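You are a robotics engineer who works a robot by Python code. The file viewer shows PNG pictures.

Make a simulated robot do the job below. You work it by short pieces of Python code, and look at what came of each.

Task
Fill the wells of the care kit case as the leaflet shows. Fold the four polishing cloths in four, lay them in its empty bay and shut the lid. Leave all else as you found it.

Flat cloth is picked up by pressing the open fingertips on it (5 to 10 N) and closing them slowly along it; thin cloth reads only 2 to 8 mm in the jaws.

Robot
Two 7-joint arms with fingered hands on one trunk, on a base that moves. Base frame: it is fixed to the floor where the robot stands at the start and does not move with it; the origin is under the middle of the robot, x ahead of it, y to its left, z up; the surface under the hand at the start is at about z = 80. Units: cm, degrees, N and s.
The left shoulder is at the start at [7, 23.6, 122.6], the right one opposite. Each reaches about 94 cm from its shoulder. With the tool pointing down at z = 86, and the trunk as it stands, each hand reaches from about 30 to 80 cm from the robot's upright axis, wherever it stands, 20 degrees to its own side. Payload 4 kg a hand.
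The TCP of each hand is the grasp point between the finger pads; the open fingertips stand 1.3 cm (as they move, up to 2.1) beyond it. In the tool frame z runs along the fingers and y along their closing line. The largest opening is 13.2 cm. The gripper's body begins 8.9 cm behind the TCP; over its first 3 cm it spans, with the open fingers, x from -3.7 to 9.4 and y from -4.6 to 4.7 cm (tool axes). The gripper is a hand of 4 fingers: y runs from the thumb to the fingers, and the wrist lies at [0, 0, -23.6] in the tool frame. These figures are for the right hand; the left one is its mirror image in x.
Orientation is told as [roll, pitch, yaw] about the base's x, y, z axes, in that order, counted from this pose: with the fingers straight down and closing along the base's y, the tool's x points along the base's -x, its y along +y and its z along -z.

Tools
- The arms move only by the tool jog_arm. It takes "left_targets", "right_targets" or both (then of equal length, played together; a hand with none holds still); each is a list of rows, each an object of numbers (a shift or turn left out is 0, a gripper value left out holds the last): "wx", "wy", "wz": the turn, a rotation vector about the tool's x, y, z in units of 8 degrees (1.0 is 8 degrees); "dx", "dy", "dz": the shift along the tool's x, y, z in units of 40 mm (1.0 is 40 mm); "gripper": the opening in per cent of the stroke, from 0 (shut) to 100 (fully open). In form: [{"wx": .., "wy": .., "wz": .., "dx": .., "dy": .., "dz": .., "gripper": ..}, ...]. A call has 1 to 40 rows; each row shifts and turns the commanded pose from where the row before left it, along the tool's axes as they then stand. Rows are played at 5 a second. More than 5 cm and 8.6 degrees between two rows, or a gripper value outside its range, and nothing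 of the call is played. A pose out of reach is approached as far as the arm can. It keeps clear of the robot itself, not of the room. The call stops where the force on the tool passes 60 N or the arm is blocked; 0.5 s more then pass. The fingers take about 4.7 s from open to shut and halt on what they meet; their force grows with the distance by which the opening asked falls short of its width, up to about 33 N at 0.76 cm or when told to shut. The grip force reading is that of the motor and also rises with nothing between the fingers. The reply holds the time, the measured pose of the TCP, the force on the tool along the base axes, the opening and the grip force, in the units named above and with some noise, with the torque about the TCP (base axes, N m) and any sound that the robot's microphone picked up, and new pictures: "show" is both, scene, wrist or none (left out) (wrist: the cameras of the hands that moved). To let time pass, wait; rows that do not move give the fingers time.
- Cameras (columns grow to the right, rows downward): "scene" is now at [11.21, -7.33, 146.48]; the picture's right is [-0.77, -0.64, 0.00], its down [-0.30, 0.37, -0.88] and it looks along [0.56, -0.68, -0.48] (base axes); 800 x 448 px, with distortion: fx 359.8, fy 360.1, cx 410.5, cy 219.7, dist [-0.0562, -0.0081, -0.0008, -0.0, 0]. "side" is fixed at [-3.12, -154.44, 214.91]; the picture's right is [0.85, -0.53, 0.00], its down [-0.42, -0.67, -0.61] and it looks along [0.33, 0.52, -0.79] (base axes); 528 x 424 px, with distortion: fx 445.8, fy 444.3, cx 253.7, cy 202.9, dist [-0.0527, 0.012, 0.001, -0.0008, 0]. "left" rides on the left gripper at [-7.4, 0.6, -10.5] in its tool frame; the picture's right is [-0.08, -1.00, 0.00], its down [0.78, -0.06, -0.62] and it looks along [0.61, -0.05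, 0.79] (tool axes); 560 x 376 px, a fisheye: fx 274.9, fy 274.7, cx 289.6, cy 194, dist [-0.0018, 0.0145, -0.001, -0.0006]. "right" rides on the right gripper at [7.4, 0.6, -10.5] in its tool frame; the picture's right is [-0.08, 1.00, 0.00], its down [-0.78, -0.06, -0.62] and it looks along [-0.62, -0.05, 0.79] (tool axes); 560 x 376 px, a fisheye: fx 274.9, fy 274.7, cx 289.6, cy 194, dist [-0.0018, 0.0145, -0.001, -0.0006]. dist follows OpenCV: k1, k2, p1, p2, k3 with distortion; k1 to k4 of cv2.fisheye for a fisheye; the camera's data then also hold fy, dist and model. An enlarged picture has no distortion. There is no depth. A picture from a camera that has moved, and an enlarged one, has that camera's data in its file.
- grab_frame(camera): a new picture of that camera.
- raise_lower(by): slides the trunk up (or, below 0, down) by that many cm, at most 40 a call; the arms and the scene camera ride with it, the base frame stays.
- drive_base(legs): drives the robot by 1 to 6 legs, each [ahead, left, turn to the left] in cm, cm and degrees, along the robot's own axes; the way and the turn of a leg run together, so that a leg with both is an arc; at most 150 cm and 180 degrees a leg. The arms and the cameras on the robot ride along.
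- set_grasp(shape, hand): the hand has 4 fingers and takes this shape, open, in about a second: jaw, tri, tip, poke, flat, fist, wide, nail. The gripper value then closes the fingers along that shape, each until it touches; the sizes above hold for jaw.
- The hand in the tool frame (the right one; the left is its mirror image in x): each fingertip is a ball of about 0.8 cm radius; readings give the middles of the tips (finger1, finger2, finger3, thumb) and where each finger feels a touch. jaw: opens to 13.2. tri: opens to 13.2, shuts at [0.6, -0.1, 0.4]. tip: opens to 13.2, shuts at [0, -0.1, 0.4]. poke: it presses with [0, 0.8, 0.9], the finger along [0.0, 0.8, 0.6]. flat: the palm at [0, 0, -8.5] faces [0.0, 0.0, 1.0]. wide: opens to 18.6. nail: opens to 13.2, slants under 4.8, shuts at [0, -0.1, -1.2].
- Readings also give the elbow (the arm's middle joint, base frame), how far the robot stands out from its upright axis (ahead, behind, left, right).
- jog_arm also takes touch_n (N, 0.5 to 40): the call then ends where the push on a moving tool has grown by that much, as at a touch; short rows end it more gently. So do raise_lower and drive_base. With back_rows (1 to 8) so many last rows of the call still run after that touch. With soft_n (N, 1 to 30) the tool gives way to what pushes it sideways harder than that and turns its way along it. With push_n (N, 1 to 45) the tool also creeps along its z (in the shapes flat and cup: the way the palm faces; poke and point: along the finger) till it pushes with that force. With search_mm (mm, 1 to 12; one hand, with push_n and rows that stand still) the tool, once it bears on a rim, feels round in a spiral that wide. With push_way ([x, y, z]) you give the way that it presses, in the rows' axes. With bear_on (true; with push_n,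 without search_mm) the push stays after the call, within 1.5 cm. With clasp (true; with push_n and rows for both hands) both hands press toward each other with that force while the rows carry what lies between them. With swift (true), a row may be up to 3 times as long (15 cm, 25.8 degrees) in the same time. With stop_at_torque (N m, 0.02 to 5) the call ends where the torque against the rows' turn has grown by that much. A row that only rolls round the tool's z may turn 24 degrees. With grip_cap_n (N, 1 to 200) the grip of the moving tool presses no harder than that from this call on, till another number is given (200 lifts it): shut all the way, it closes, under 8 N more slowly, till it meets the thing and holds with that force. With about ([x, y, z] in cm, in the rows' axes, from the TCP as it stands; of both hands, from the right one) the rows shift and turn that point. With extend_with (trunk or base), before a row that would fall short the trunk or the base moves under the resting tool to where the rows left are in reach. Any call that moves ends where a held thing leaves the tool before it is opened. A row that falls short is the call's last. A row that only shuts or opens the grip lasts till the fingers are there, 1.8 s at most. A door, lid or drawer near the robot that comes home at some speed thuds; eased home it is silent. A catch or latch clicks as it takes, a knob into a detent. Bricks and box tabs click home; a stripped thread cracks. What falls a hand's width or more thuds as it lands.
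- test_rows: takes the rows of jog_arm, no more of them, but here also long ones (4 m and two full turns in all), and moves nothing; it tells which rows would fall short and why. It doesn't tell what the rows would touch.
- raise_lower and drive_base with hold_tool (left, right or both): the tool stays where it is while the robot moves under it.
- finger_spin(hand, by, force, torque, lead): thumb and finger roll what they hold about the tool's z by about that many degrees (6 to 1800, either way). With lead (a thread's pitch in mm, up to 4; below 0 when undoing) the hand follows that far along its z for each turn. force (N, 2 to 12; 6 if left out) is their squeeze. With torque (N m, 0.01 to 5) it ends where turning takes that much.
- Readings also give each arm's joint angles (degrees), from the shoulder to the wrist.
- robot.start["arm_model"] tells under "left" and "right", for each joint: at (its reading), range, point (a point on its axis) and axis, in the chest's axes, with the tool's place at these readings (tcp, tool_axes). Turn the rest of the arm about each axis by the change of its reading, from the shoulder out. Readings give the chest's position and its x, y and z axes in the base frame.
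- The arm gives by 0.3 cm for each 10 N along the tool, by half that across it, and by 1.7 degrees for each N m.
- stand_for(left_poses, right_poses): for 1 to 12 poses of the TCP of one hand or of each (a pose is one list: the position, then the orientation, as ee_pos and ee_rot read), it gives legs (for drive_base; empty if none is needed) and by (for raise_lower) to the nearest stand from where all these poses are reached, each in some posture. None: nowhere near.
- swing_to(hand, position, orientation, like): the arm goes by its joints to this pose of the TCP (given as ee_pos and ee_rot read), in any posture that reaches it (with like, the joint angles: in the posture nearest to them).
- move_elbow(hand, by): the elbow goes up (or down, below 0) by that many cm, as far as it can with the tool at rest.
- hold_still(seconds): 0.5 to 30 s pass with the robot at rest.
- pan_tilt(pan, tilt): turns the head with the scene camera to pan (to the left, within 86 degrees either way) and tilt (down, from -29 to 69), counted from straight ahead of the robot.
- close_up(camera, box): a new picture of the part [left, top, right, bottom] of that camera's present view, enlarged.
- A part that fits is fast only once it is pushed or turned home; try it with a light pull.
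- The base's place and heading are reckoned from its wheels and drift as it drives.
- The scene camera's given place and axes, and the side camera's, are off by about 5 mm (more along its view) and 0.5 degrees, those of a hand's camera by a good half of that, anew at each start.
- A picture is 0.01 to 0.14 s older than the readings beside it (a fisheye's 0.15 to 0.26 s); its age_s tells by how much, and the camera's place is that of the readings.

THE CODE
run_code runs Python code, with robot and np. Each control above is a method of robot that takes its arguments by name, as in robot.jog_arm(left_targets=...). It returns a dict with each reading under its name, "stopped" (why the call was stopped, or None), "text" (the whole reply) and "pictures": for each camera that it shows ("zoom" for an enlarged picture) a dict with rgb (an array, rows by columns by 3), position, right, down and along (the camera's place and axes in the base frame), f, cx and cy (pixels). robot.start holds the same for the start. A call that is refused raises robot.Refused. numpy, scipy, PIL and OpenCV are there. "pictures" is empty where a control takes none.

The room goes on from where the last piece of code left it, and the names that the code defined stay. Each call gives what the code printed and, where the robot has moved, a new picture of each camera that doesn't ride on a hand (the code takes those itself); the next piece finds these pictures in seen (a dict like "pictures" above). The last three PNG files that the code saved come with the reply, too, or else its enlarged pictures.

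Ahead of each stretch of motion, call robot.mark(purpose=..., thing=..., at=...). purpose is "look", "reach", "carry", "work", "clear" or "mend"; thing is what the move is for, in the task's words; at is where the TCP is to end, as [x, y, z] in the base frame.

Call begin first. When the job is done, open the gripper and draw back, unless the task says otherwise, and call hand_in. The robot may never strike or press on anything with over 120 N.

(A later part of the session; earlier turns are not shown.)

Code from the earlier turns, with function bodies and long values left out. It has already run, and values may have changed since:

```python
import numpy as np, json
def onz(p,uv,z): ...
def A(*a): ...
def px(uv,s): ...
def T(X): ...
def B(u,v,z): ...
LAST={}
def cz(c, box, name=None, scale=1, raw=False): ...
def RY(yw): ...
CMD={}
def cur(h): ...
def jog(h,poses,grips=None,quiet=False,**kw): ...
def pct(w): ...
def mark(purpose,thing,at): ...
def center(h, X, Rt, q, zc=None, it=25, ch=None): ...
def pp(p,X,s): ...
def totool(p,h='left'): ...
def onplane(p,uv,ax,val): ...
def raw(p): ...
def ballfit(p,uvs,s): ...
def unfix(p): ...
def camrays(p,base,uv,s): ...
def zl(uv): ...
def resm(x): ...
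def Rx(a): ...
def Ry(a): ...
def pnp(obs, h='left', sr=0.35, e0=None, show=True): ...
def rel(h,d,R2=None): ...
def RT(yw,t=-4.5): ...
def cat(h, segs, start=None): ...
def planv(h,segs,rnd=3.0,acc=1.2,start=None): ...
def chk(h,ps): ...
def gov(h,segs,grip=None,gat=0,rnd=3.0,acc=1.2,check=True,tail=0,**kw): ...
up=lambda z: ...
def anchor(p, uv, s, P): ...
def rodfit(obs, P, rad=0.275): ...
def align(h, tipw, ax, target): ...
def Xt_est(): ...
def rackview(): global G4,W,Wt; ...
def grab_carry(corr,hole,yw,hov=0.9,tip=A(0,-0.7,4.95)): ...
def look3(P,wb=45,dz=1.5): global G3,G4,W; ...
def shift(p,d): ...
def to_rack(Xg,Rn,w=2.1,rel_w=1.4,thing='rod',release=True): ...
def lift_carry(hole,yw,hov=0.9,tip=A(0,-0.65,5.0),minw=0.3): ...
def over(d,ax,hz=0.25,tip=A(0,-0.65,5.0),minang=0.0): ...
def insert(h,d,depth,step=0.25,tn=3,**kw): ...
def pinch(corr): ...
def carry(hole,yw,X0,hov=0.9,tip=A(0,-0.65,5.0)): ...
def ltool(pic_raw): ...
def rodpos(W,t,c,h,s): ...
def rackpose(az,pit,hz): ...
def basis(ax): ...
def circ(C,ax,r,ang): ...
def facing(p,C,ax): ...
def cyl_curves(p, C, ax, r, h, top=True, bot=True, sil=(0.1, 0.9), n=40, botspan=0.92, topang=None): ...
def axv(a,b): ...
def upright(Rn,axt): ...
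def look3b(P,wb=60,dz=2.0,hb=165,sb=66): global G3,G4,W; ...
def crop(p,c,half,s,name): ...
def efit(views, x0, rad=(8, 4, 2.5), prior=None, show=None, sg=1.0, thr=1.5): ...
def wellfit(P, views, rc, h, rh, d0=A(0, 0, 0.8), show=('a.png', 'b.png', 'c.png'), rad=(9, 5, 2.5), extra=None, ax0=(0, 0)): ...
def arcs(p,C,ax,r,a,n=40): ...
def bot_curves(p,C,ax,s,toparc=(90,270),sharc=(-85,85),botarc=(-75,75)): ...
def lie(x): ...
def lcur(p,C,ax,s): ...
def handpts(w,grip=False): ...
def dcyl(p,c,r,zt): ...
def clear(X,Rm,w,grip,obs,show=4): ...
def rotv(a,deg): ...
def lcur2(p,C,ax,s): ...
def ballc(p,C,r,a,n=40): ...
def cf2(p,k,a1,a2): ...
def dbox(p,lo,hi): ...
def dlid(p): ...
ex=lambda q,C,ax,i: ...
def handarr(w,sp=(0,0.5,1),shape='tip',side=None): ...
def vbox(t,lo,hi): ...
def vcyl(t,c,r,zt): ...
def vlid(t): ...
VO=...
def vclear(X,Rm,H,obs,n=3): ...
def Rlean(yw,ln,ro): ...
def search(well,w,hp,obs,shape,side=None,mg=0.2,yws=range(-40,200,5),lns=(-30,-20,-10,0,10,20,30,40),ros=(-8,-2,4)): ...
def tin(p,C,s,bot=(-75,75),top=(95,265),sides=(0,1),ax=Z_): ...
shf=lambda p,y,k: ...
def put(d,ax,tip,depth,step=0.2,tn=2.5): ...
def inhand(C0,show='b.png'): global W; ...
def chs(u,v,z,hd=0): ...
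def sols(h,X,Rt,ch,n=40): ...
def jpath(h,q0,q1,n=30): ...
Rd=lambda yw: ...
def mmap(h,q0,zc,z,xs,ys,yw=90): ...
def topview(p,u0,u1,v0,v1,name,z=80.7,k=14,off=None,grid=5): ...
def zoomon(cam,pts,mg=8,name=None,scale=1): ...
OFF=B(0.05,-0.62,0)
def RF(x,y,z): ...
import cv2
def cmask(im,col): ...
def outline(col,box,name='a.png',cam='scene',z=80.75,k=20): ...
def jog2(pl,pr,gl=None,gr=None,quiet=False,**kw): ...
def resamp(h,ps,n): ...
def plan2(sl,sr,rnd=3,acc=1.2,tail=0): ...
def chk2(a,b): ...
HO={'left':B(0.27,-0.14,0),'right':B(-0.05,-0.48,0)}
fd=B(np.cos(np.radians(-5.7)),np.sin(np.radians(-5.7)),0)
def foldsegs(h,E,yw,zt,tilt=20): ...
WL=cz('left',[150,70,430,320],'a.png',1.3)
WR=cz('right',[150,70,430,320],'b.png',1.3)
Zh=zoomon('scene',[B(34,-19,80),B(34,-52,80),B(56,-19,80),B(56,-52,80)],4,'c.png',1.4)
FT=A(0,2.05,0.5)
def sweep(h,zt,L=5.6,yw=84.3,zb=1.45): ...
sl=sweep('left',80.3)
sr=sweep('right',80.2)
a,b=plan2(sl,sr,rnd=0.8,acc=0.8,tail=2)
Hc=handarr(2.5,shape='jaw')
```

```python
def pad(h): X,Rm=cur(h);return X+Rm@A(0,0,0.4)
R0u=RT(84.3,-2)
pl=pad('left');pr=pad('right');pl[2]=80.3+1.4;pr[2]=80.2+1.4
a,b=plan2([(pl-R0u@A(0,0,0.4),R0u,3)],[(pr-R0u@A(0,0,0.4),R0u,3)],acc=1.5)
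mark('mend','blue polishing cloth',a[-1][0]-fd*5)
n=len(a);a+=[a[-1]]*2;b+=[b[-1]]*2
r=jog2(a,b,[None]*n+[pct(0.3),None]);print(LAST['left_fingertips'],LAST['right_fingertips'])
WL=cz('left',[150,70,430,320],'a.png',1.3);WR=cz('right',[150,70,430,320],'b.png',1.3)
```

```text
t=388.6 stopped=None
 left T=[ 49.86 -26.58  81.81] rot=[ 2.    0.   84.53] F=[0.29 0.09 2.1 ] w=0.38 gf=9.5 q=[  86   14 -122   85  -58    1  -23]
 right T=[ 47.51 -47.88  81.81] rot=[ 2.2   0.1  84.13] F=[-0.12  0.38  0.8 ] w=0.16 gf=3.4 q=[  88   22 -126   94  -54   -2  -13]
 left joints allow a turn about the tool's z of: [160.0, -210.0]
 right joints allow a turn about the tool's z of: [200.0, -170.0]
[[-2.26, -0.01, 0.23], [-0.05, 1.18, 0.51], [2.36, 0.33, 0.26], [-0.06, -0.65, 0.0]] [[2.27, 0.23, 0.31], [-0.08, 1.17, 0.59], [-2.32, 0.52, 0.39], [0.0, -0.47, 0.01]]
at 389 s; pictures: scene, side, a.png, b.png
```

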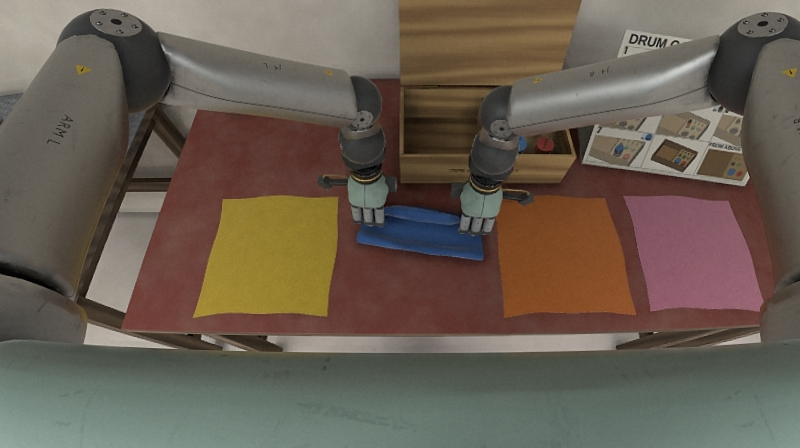

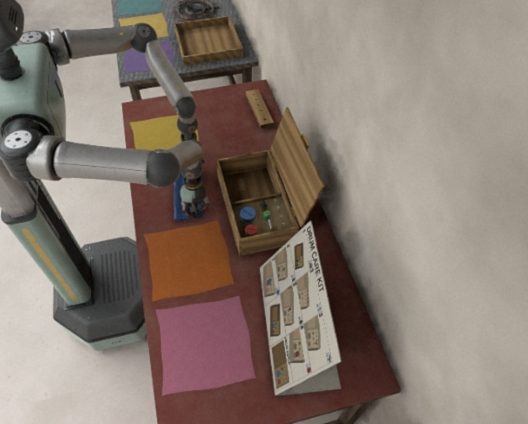

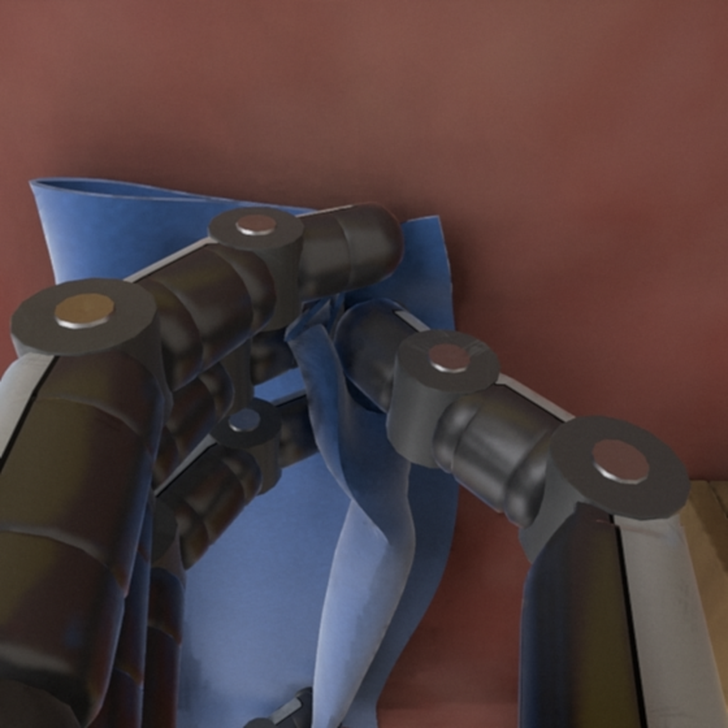

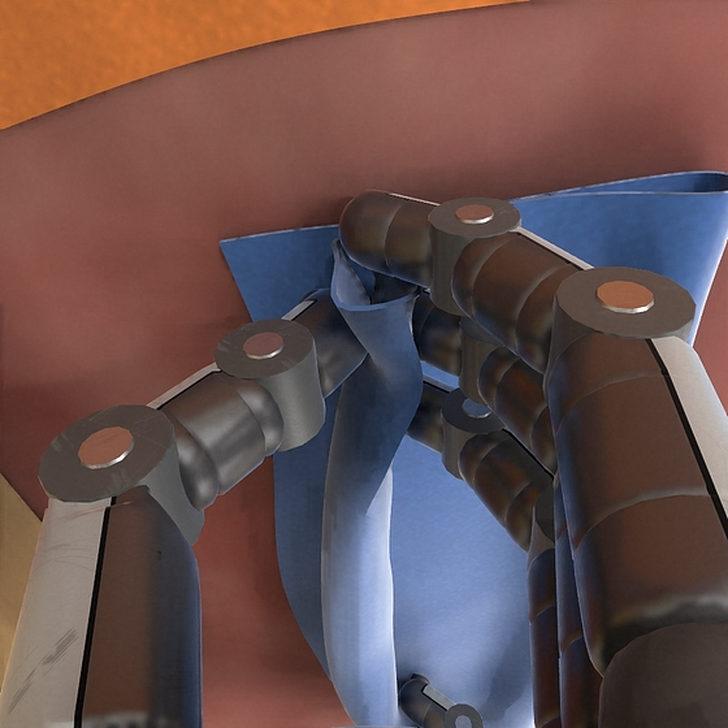

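```python
CMD.clear();(Xl,Rl),(Xr,Rr)=cur('left'),cur('right')
a,b=plan2([(Xl-fd*2.5+up(3.5),Rl,1.5)],[(Xr-fd*2.2+up(3.5),Rr,1.5)],acc=0.7,tail=2)
r=jog2(a,b)
WL=cz('left',[150,60,450,320],'a.png',1.3);WR=cz('right',[130,60,430,320],'b.png',1.3)
Zh=zoomon('scene',[B(34,-19,80),B(34,-52,80),B(56,-19,80),B(56,-52,80)],4,'c.png',1.4)
```

```text
t=391.1 stopped=None
 left T=[ 47.38 -26.27  85.3 ] rot=[ 2.    0.   84.53] F=[-0.25  0.13  0.4 ] w=0.1 gf=0.5 q=[  90   18 -120   95  -61   -1  -18]
 right T=[ 45.3  -47.7   85.26] rot=[ 2.2   0.1  84.13] F=[-0.21  0.67  0.4 ] w=0.1 gf=0.6 q=[  92   25 -124  102  -58   -3   -9]
 left joints allow a turn about the tool's z of: [160.0, -200.0]
 right joints allow a turn about the tool's z of: [190.0, -170.0]
at 391 s; pictures: scene, side, a.png, b.png, c.png
```

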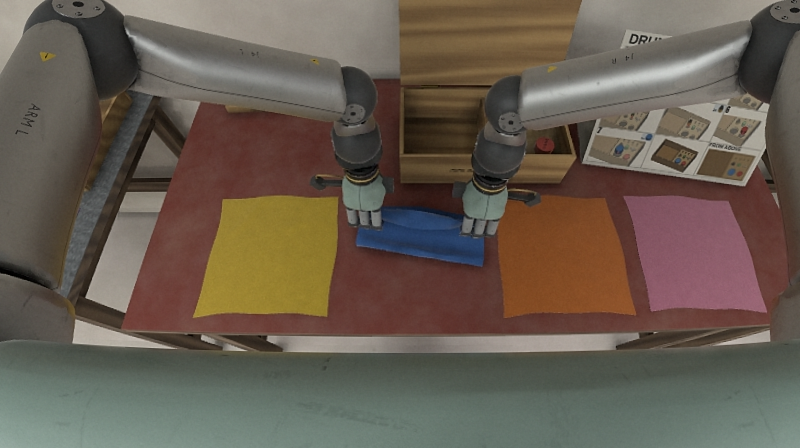

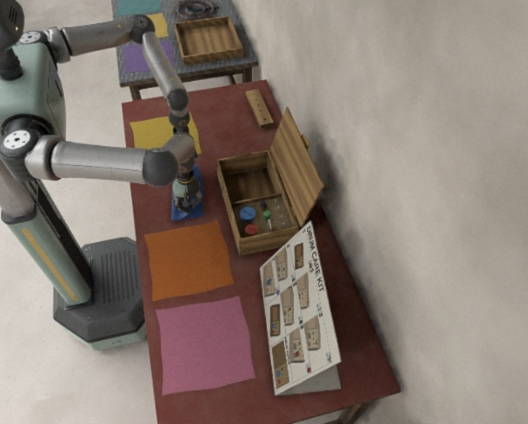

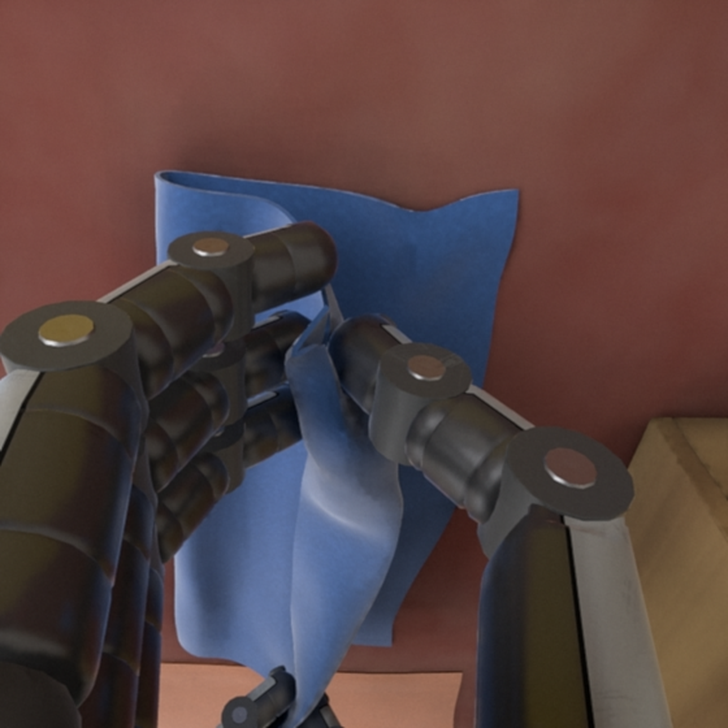

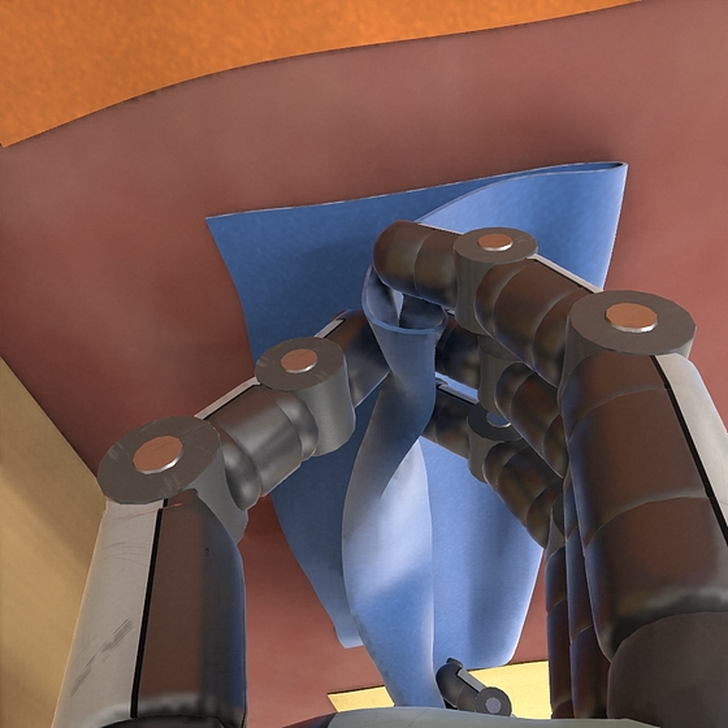

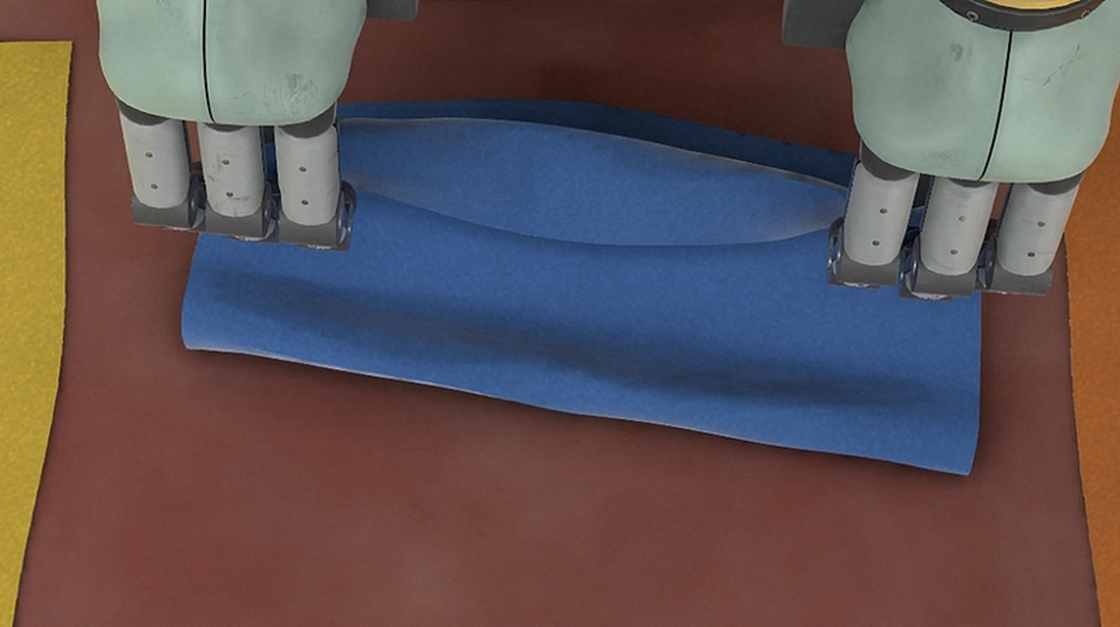

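```python
(Xl,Rl),(Xr,Rr)=cur('left'),cur('right')
a,b=plan2([(Xl-fd*6.0,Rl,1.6)],[(Xr-fd*5.0,Rr,1.6)],acc=0.7,tail=2)
r=jog2(a,b)
WL=cz('left',[150,60,450,320],'a.png',1.3);WR=cz('right',[130,60,430,320],'b.png',1.3)
Zh=zoomon('scene',[B(32,-19,80),B(32,-52,80),B(56,-19,80),B(56,-52,80)],4,'c.png',1.4)
```

```text
t=392.9 stopped=None
 left T=[ 41.43 -25.66  85.27] rot=[ 2.    0.   84.53] F=[0.13 0.25 0.5 ] w=0.1 gf=0.6 q=[  89   20 -121  107  -61   -7  -11]
 right T=[ 40.33 -47.14  85.26] rot=[ 2.2   0.1  84.13] F=[-0.03  0.1   0.  ] w=0.1 gf=1.0 q=[  92   26 -124  111  -58   -8   -2]
 left joints allow a turn about the tool's z of: [170.0, -190.0]
 right joints allow a turn about the tool's z of: [180.0, -180.0]
at 393 s; pictures: scene, side, a.png, b.png, c.png
```

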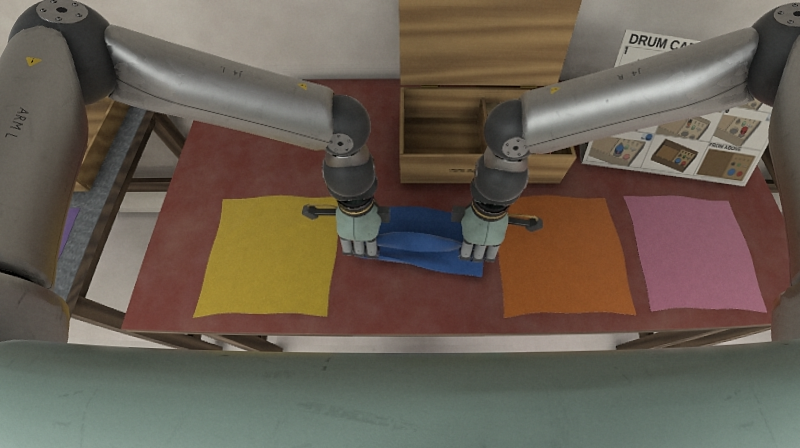

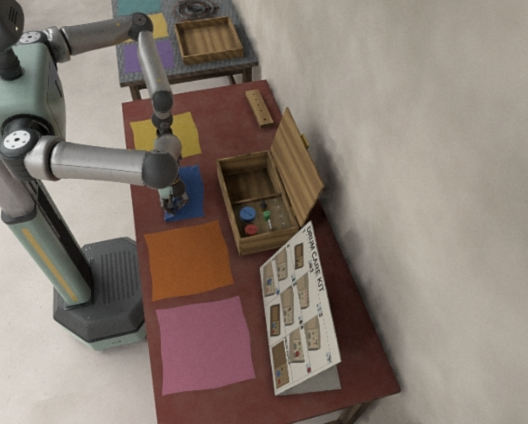

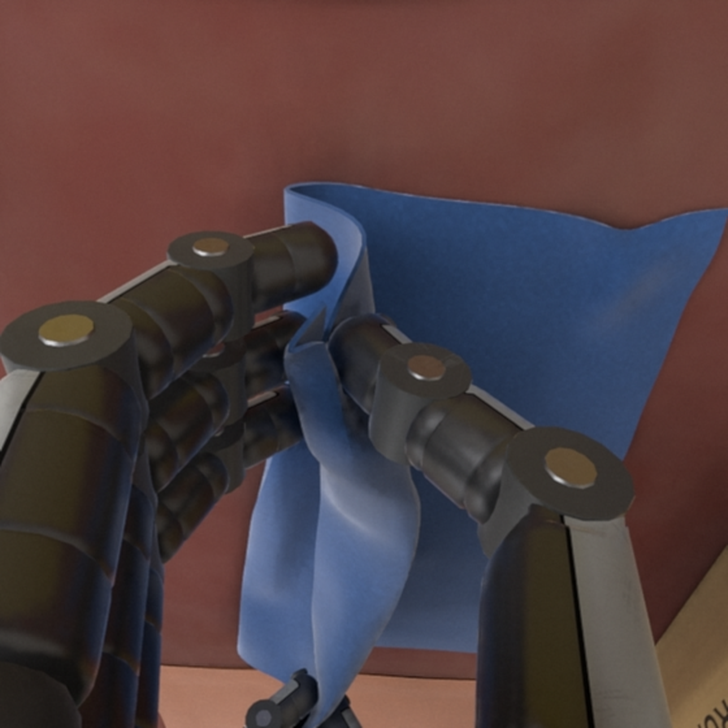

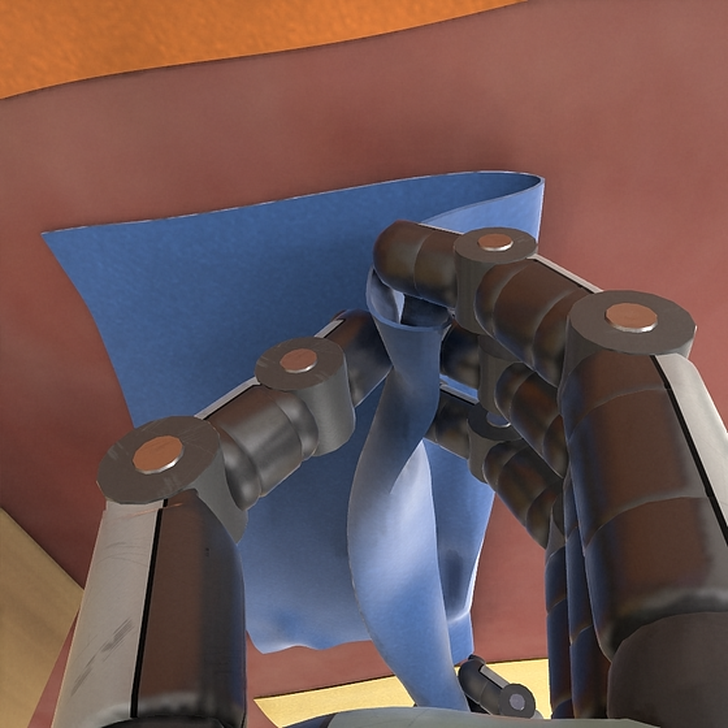

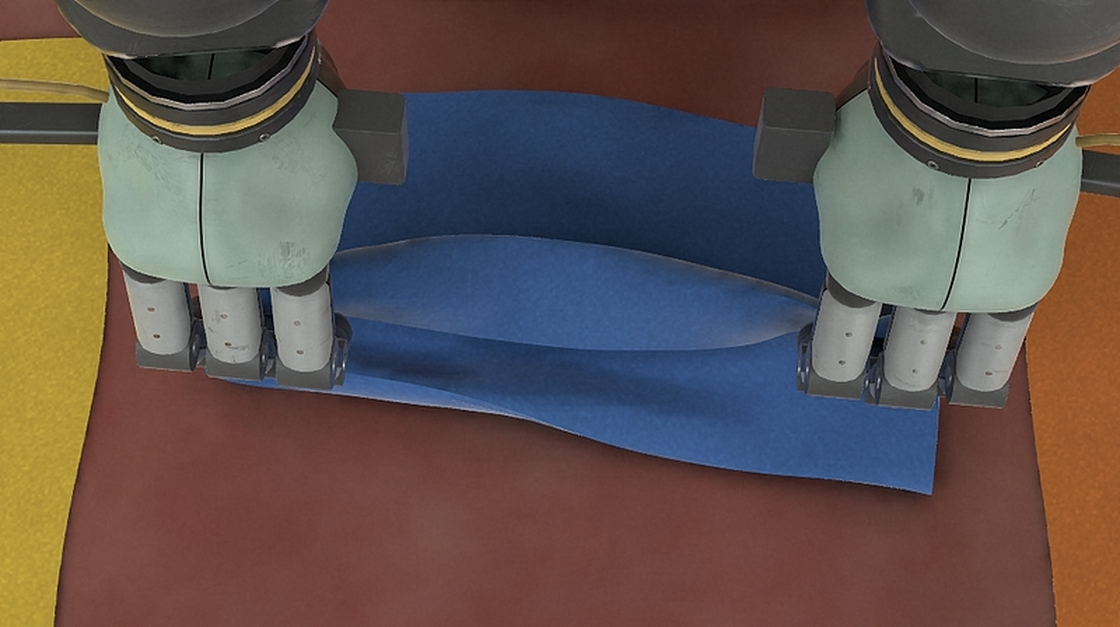

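```python
for nm,p,h,uv,z in(('FL',WL,'left',(726,209),80.4),('foldL',WL,'left',(285,192),80.9),('FR',WR,'right',(42,234),80.3),('foldR',WR,'right',(545,181),80.8)):
    print(nm,T(onz(p,px(uv,1.3),z)-OFF-HO[h]))
for uv in((215,380),(530,420),(700,468),(932,493),(520,91)): print(T(onz(Zh,px(uv,1.4),81.2)-OFF))
Zs=zoomon('side',[B(32,-18,80),B(32,-52,80),B(56,-18,86),B(56,-52,80)],4,'c.png',1.8)
```

```text
FL [ 52.34 -23.15  80.4 ]
foldL [ 40.01 -22.47  80.9 ]
FR [ 50.11 -49.16  80.3 ]
foldR [ 35.41 -47.85  80.8 ]
[ 39.95 -22.29  81.2 ]
[ 38.31 -33.87  81.2 ]
[ 36.44 -39.97  81.2 ]
[ 35.45 -48.23  81.2 ]
[ 52.15 -33.57  81.2 ]
at 393 s; pictures: c.png
```

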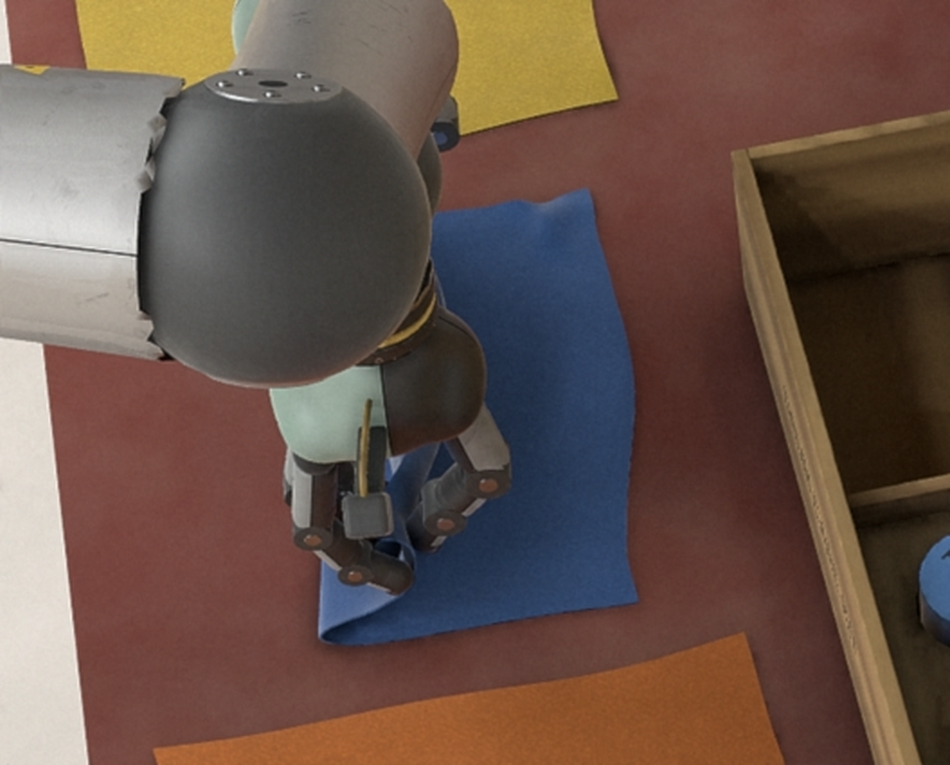

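```python
Rs=RT(84.3,0)
def padpose(h,u,v,z,R_): return B(u,v,z)+OFF+HO[h]-R_@A(0,0,0.4)
a,b=plan2([(padpose('left',44.5,-25.2,82.3,Rs),Rs,1.2)],[(padpose('right',44.6,-46.6,82.2,Rs),Rs,1.2)],acc=0.7,tail=2)
r=jog2(a,b)
WL=cz('left',[150,60,450,320],'a.png',1.3);WR=cz('right',[130,60,430,320],'b.png',1.3)
Zh=zoomon('scene',[B(32,-19,80),B(32,-52,80),B(56,-19,80),B(56,-52,80)],4,'c.png',1.4)
```

```text
t=394.7 stopped=None
 left T=[ 44.78 -25.88  82.68] rot=[ 0.3  -0.2  84.53] F=[-0.35 -0.22  0.9 ] w=0.1 gf=0.8 q=[  87   18 -122   99  -58   -8  -16]
 right T=[ 44.59 -47.7   82.52] rot=[-0.2  -0.1  84.13] F=[-0.34  0.42  0.  ] w=0.06 gf=0.3 q=[  89   24 -126  103  -55   -9   -8]
 left joints allow a turn about the tool's z of: [170.0, -200.0]
 right joints allow a turn about the tool's z of: [190.0, -170.0]
at 395 s; pictures: scene, side, a.png, b.png, c.png
```

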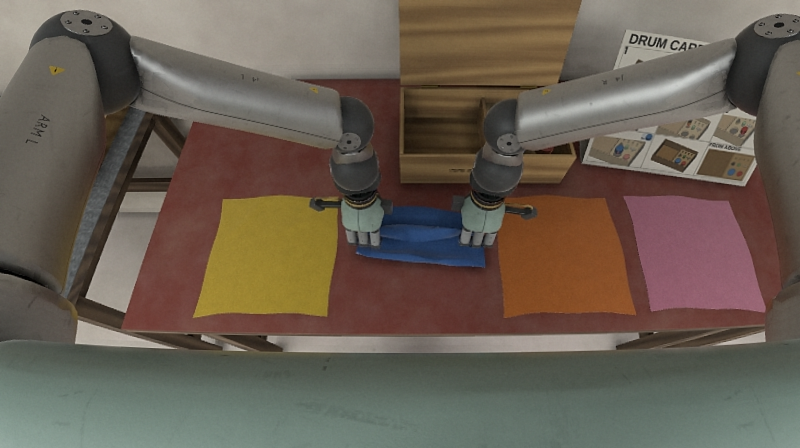

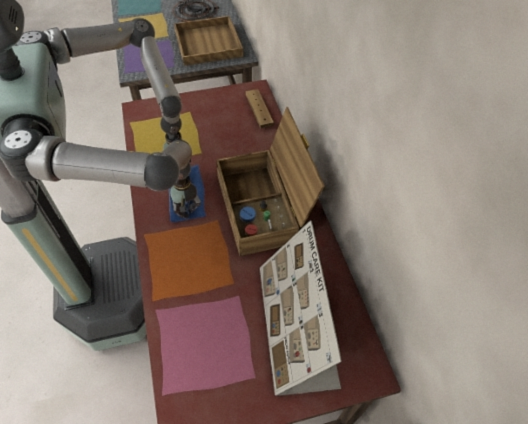

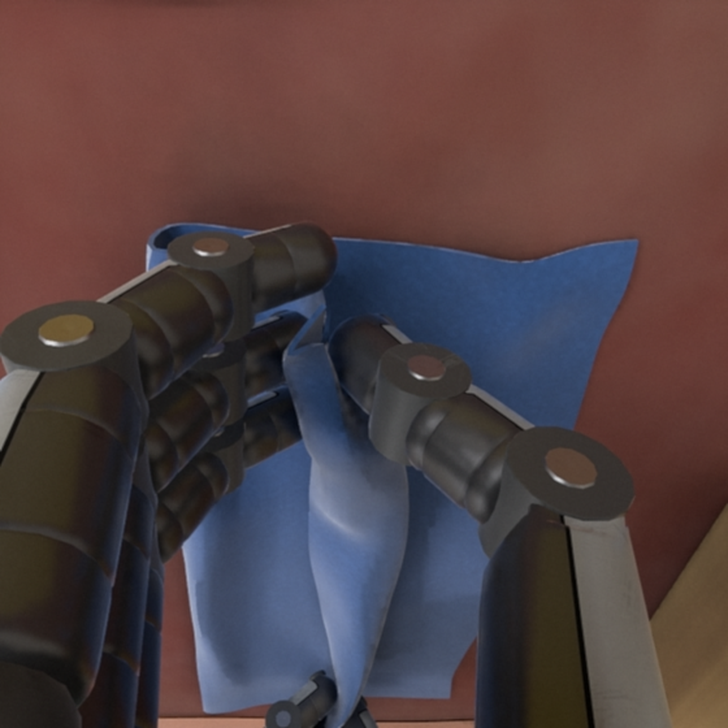

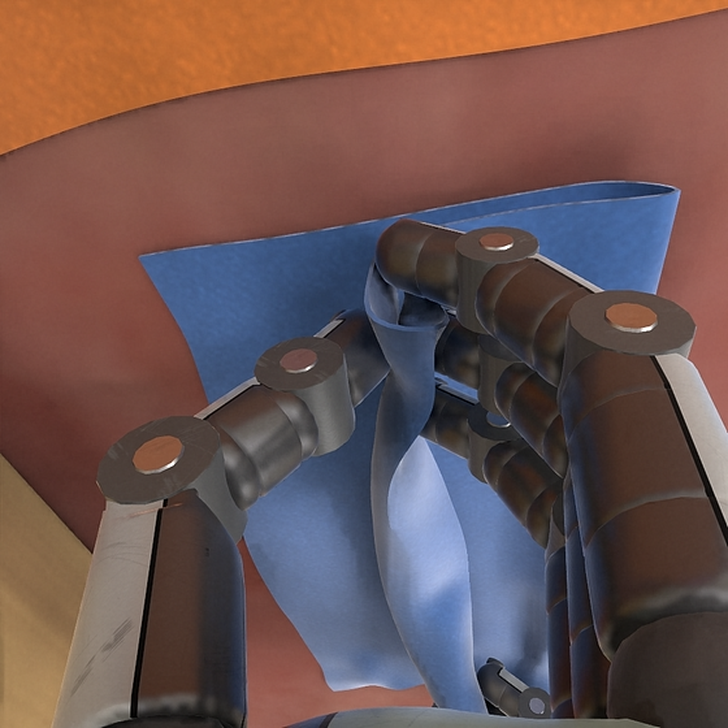

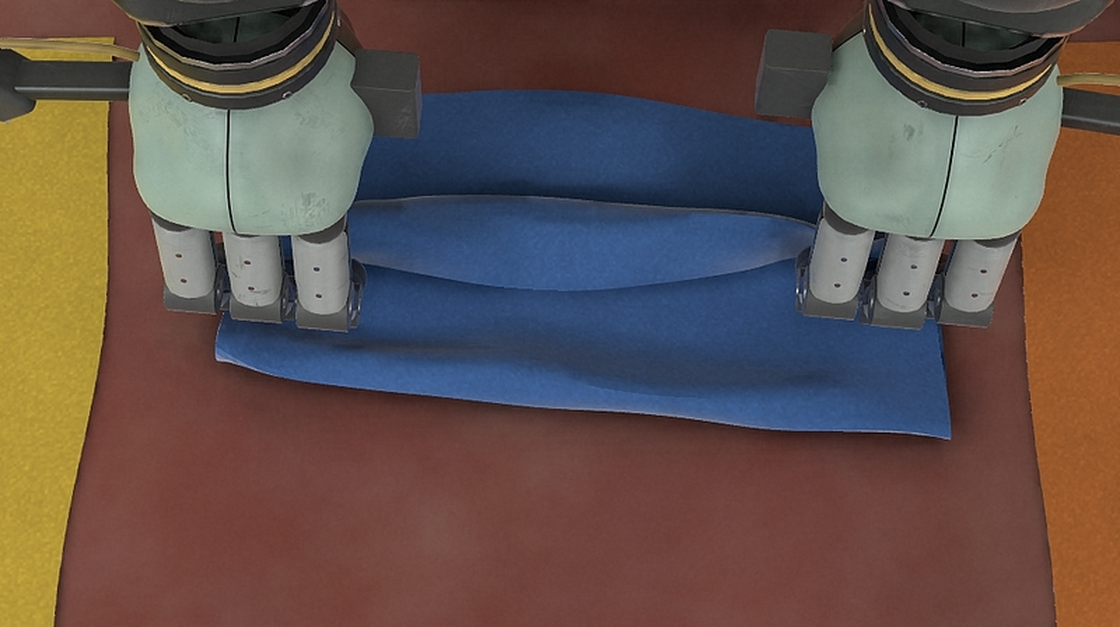

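```python
pl,pr=cur('left'),cur('right')
mark('work','blue polishing cloth',pl[0]+fd*8)
jog2([pl],[pr],[pct(2.5)],quiet=True)
def sweep(h,zt,uend,yw=84.3,zb=1.6):
    X0,R0_=cur(h);P0=X0+R0_@FT;L=uend-T(P0-OFF-HO[h])[0];o=[]
    for s,z,t,v in((0.0,zb,-14,2.0),(L,zb,-14,1.3),(L+0.2,zb+7,-8,2.5)):
        P=P0+fd*s;P[2]=zt+z;R_=RT(yw,-t);o.append((P-R_@FT,R_,v))
    return o
a,b=plan2(sweep('left',80.3,52.5),sweep('right',80.25,50.3),rnd=0.8,acc=0.8,tail=2)
cl_=min(vclear(p[0]-OFF-HO['right'],p[1],(Hc[0]*A(-1,1,1),Hc[1],Hc[2]),VO,1)[0] for p in b);print(len(a),cl_);assert cl_[0]>0.7 and chk2(a,b)
r=jog2(a,b)
WL=cz('left',[110,40,450,320],'a.png',1.3);WR=cz('right',[130,40,470,320],'b.png',1.3)
Zh=zoomon('scene',[B(32,-19,80),B(32,-52,80),B(58,-19,80),B(58,-52,80)],4,'c.png',1.4)
```

```text
20 (1.55, 'tPIP', 'front')
t=399.8 stopped=None
 left T=[ 54.92 -27.    89.63] rot=[-8.    0.1  84.33] F=[-0.15  0.48  0.3 ] w=2.46 gf=0.0 q=[  94   17 -119   92  -59   -4  -21]
 right T=[ 52.47 -48.52  89.59] rot=[-8.5   0.1  84.23] F=[-0.12  0.38 -0.2 ] w=2.46 gf=0.2 q=[  94   26 -120  101  -61  -10  -12]
 left joints allow a turn about the tool's z of: [160.0, -200.0]
 right joints allow a turn about the tool's z of: [190.0, -170.0]
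at 400 s; pictures: scene, side, a.png, b.png, c.png
```

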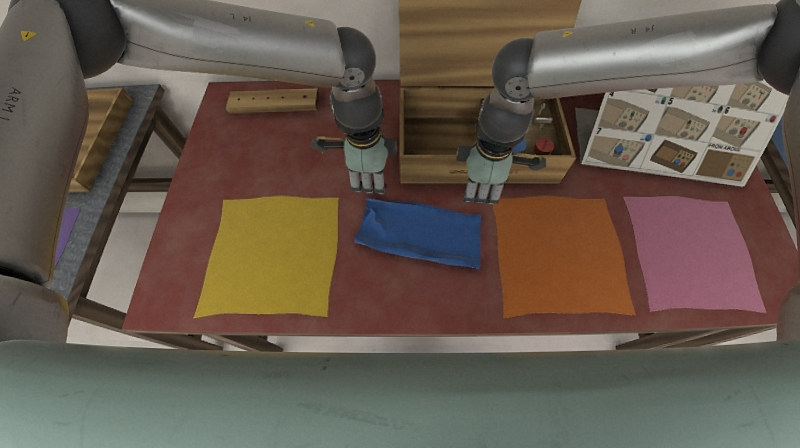

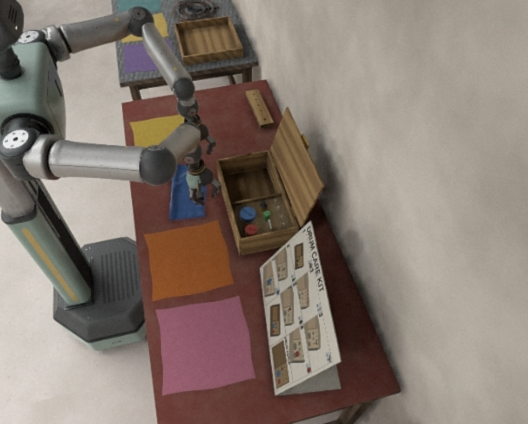

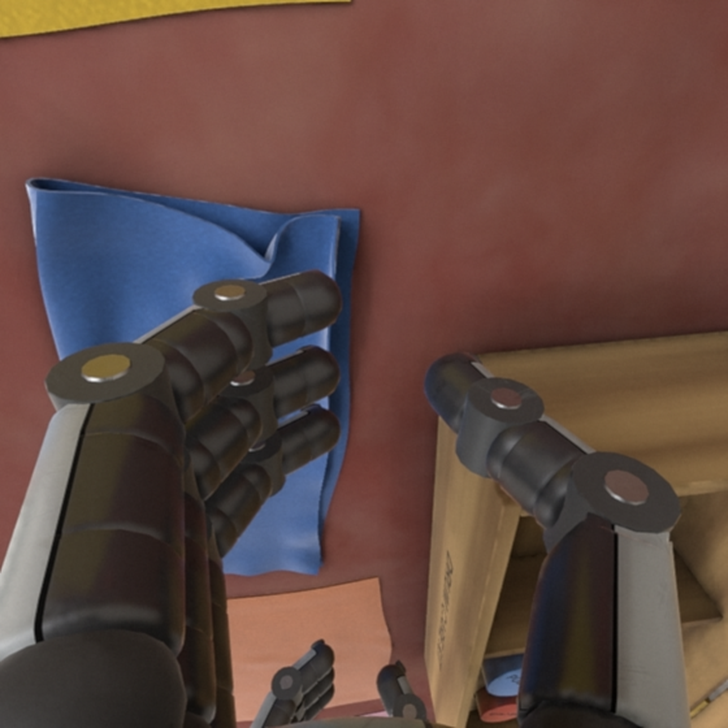

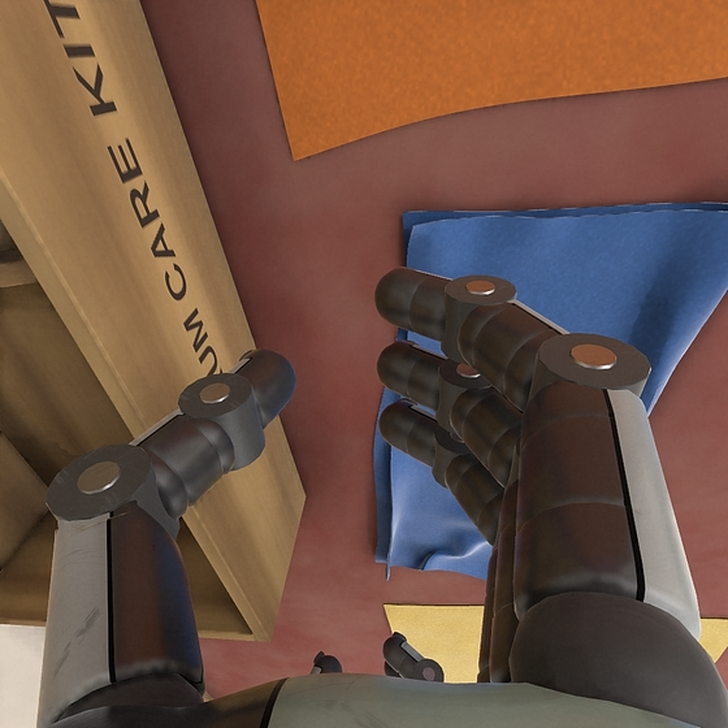

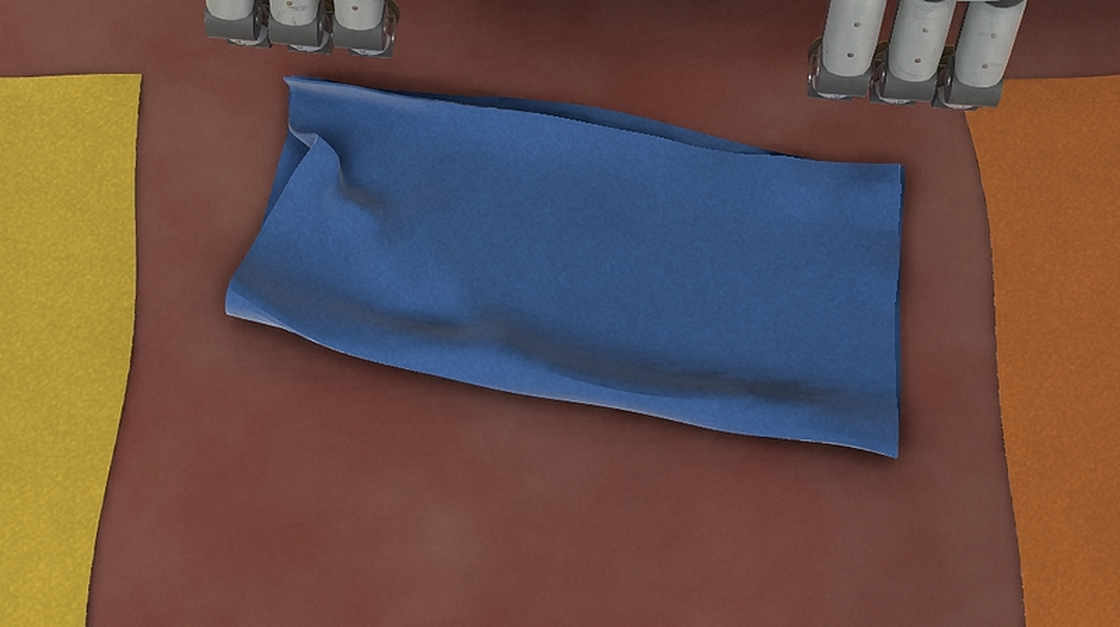

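```python
o,cs=outline('blue',(32,58,-54,-18),z=81.0)
def strip(o):
    (cu,cv),(a_,b_),an=cv2.minAreaRect(o.astype(np.float32));m=cv2.moments(o.astype(np.float32));c_=A(m['m10'],m['m01'])/m['m00']
    C=A(m['mu20'],m['mu11'],m['mu11'],m['mu02']).reshape(2,2);e=np.linalg.eigh(C)[1][:,1];e*=np.sign(e[1]);n=A(e[1],-e[0]);t=(o-c_)@e;s=(o-c_)@n
    mid=np.abs(s)<3.5;ends=(t[mid&(t>0)].mean(),t[mid&(t<0)].mean());c2=c_+e*sum(ends)/2;md=np.abs((o-c2)@e)<2;ed=(s[md&(s>0)].mean(),s[md&(s<0)].mean());c2=c2+n*sum(ed)/2
    yw=np.degrees(np.arctan2(-e[0],e[1]));print('centre',c2.round(2),'yaw',round(yw,1),'length',round(ends[0]-ends[1],1),'width',round(ed[0]-ed[1],1));return c2,yw
c2,yw2=strip(o)
```

```text
blue corners NL,NR,FR,FL [[43.8, -21.6], [37.4, -47.9], [50.1, -49.4], [54.6, -23.6]] area 330
centre [ 46.41 -35.9 ] yaw -12.6 length 26.1 width 13.1
at 400 s; pictures: a.png
```

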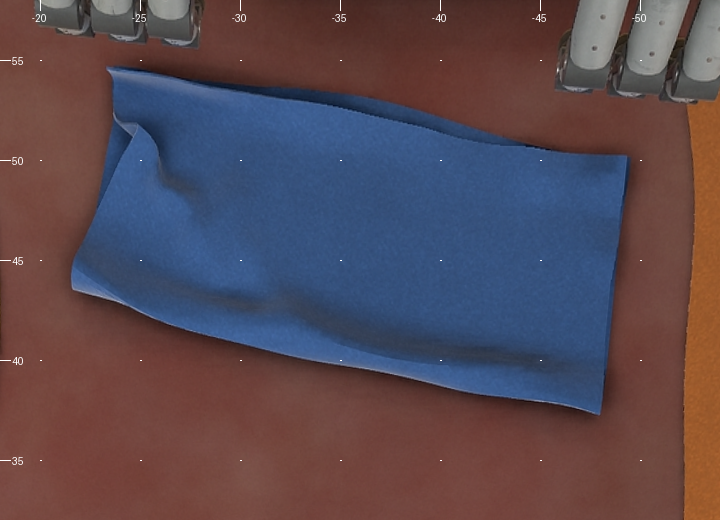

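```python
Rm2=RT(yw2,-2.5);Xm=B(c2[0],c2[1],82.55)+OFF+HO['left']+Rm2@A(0,0.1,0)
mark('reach','blue polishing cloth',Xm-up(0.5))
Xl=cur('left')[0]
a,b=plan2([(B(49,-32,90),RT(20,-3),4.4),(Xm+up(3),Rm2,3.5),(Xm,Rm2,1.5)],[(B(48,-55,95),RY(88),3),(RF(42,-27,98),RY(90),3)],rnd=2,acc=1.0)
print(len(a));assert chk2(a,b)
r=jog2(a,b,[pct(4.5)]+[None]*(len(a)-1),quiet=True)
def gather(h,w0=4.5,wend=0.3,pn=8,n0=3,step=0.38):
    p=cur(h);ws=[None]*n0+[pct(w) for w in np.linspace(w0,wend,int((w0-wend)/step)+1)[1:]]+[None]
    r=jog(h,[p]*len(ws),ws,push_n=pn);print(LAST[h+'_fingertips']);return r
r=gather('left')
WL=cz('left',[130,40,450,330],'a.png',1.3)
Zh=zoomon('scene',[B(34,-19,80),B(34,-52,80),B(58,-19,80),B(58,-52,80)],4,'c.png',1.4)
Zs=zoomon('side',[B(34,-18,80),B(34,-52,80),B(56,-18,86),B(56,-52,80)],4,'b.png',1.8)
```

```text
19
t=410.3 stopped=None
 left T=[ 46.75 -36.5   81.7 ] rot=[  2.7    0.2  -12.47] F=[-0.05 -1.17  8.3 ] w=0.48 gf=12.7 q=[  90   -5 -129   82  -54    4 -104]
 left joints allow a turn about the tool's z of: [80.0, -290.0]
[[-2.29, 0.41, 0.17], [-0.04, 1.29, 0.44], [2.32, 0.49, 0.23], [-0.05, -0.29, -0.1]]
at 410 s; pictures: scene, side, a.png, c.png, b.png
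```

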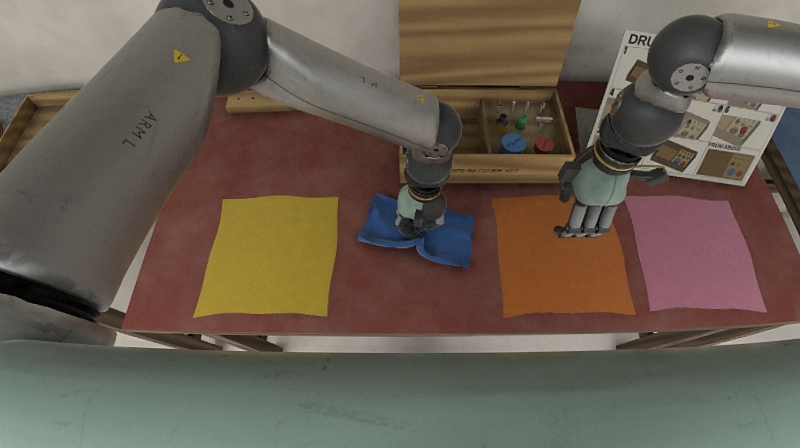

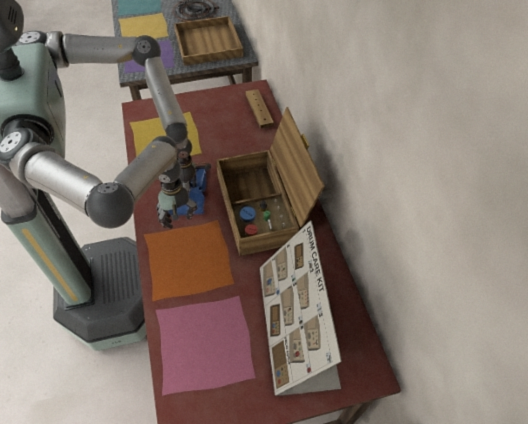

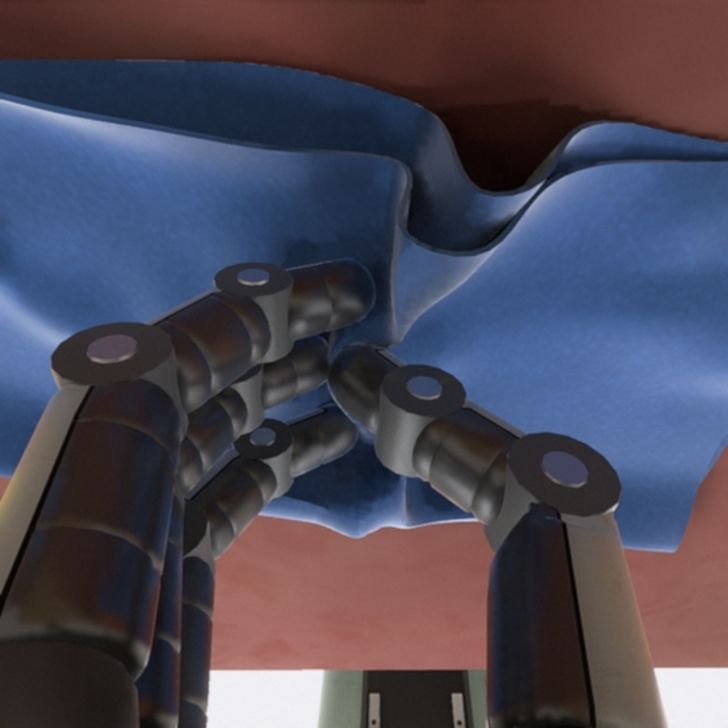

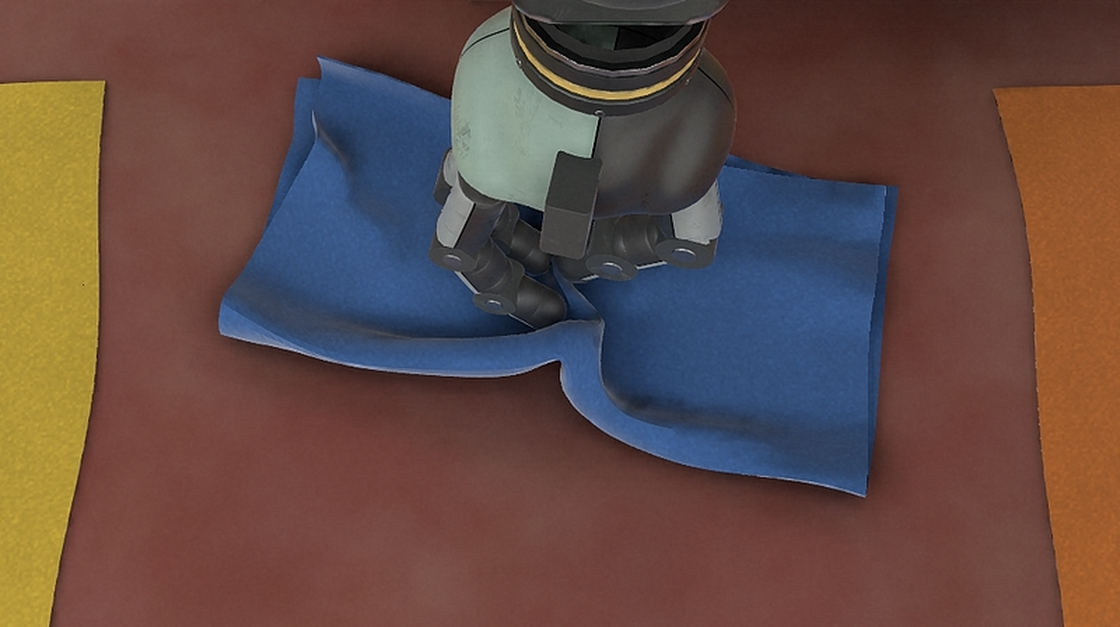

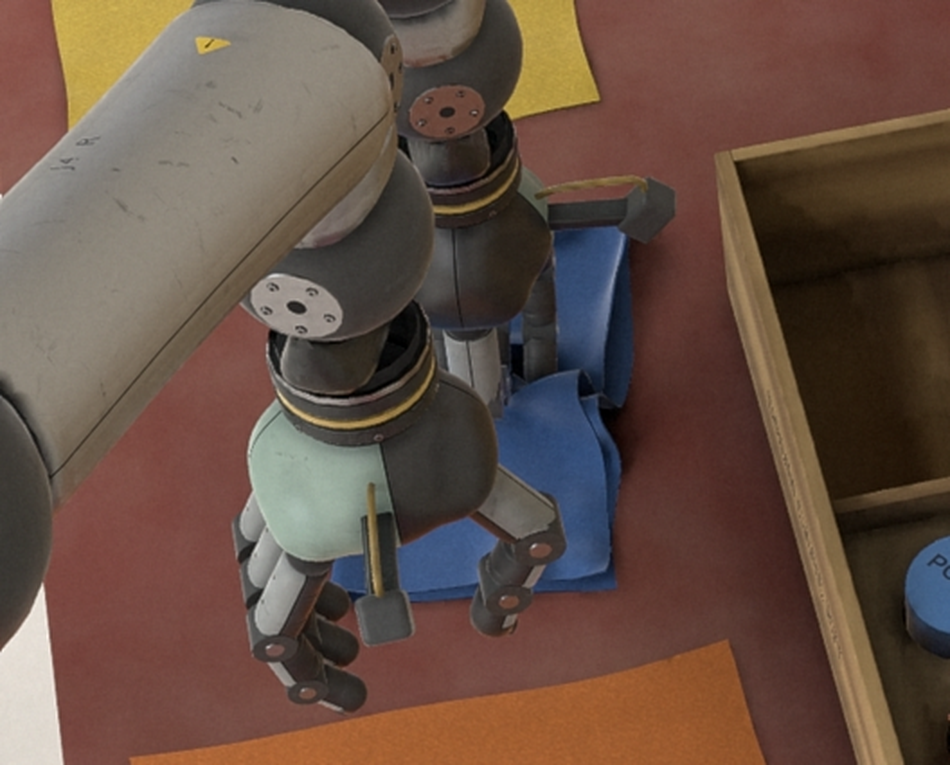

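```python
CMD.pop('left',None);X0,R0_=cur('left')
mark('carry','blue polishing cloth',B(69.5,-45,83))
r=gov('left',[(X0+up(3.3),R0_,1.0)],acc=0.5,tail=2,check=False);print(LAST['left_fingertips'])
WL=cz('left',[130,40,450,330],'a.png',1.3)
Zh=zoomon('scene',[B(34,-19,80),B(34,-52,80),B(58,-19,80),B(58,-52,80)],4,'c.png',1.4)
```

```text
t=412.0 stopped=None
 left T=[ 46.73 -36.44  84.7 ] rot=[  2.7    0.3  -12.37] F=[-0.16 -0.16  0.4 ] w=0.29 gf=0.6 q=[  93   -3 -127   86  -55    5 -102]
 left joints allow a turn about the tool's z of: [80.0, -290.0]
[[-2.25, 0.91, 0.49], [0.02, 0.96, 0.48], [2.37, 0.71, 0.55], [0.04, -0.89, 0.29]]
at 412 s; pictures: scene, side, a.png, c.png
```

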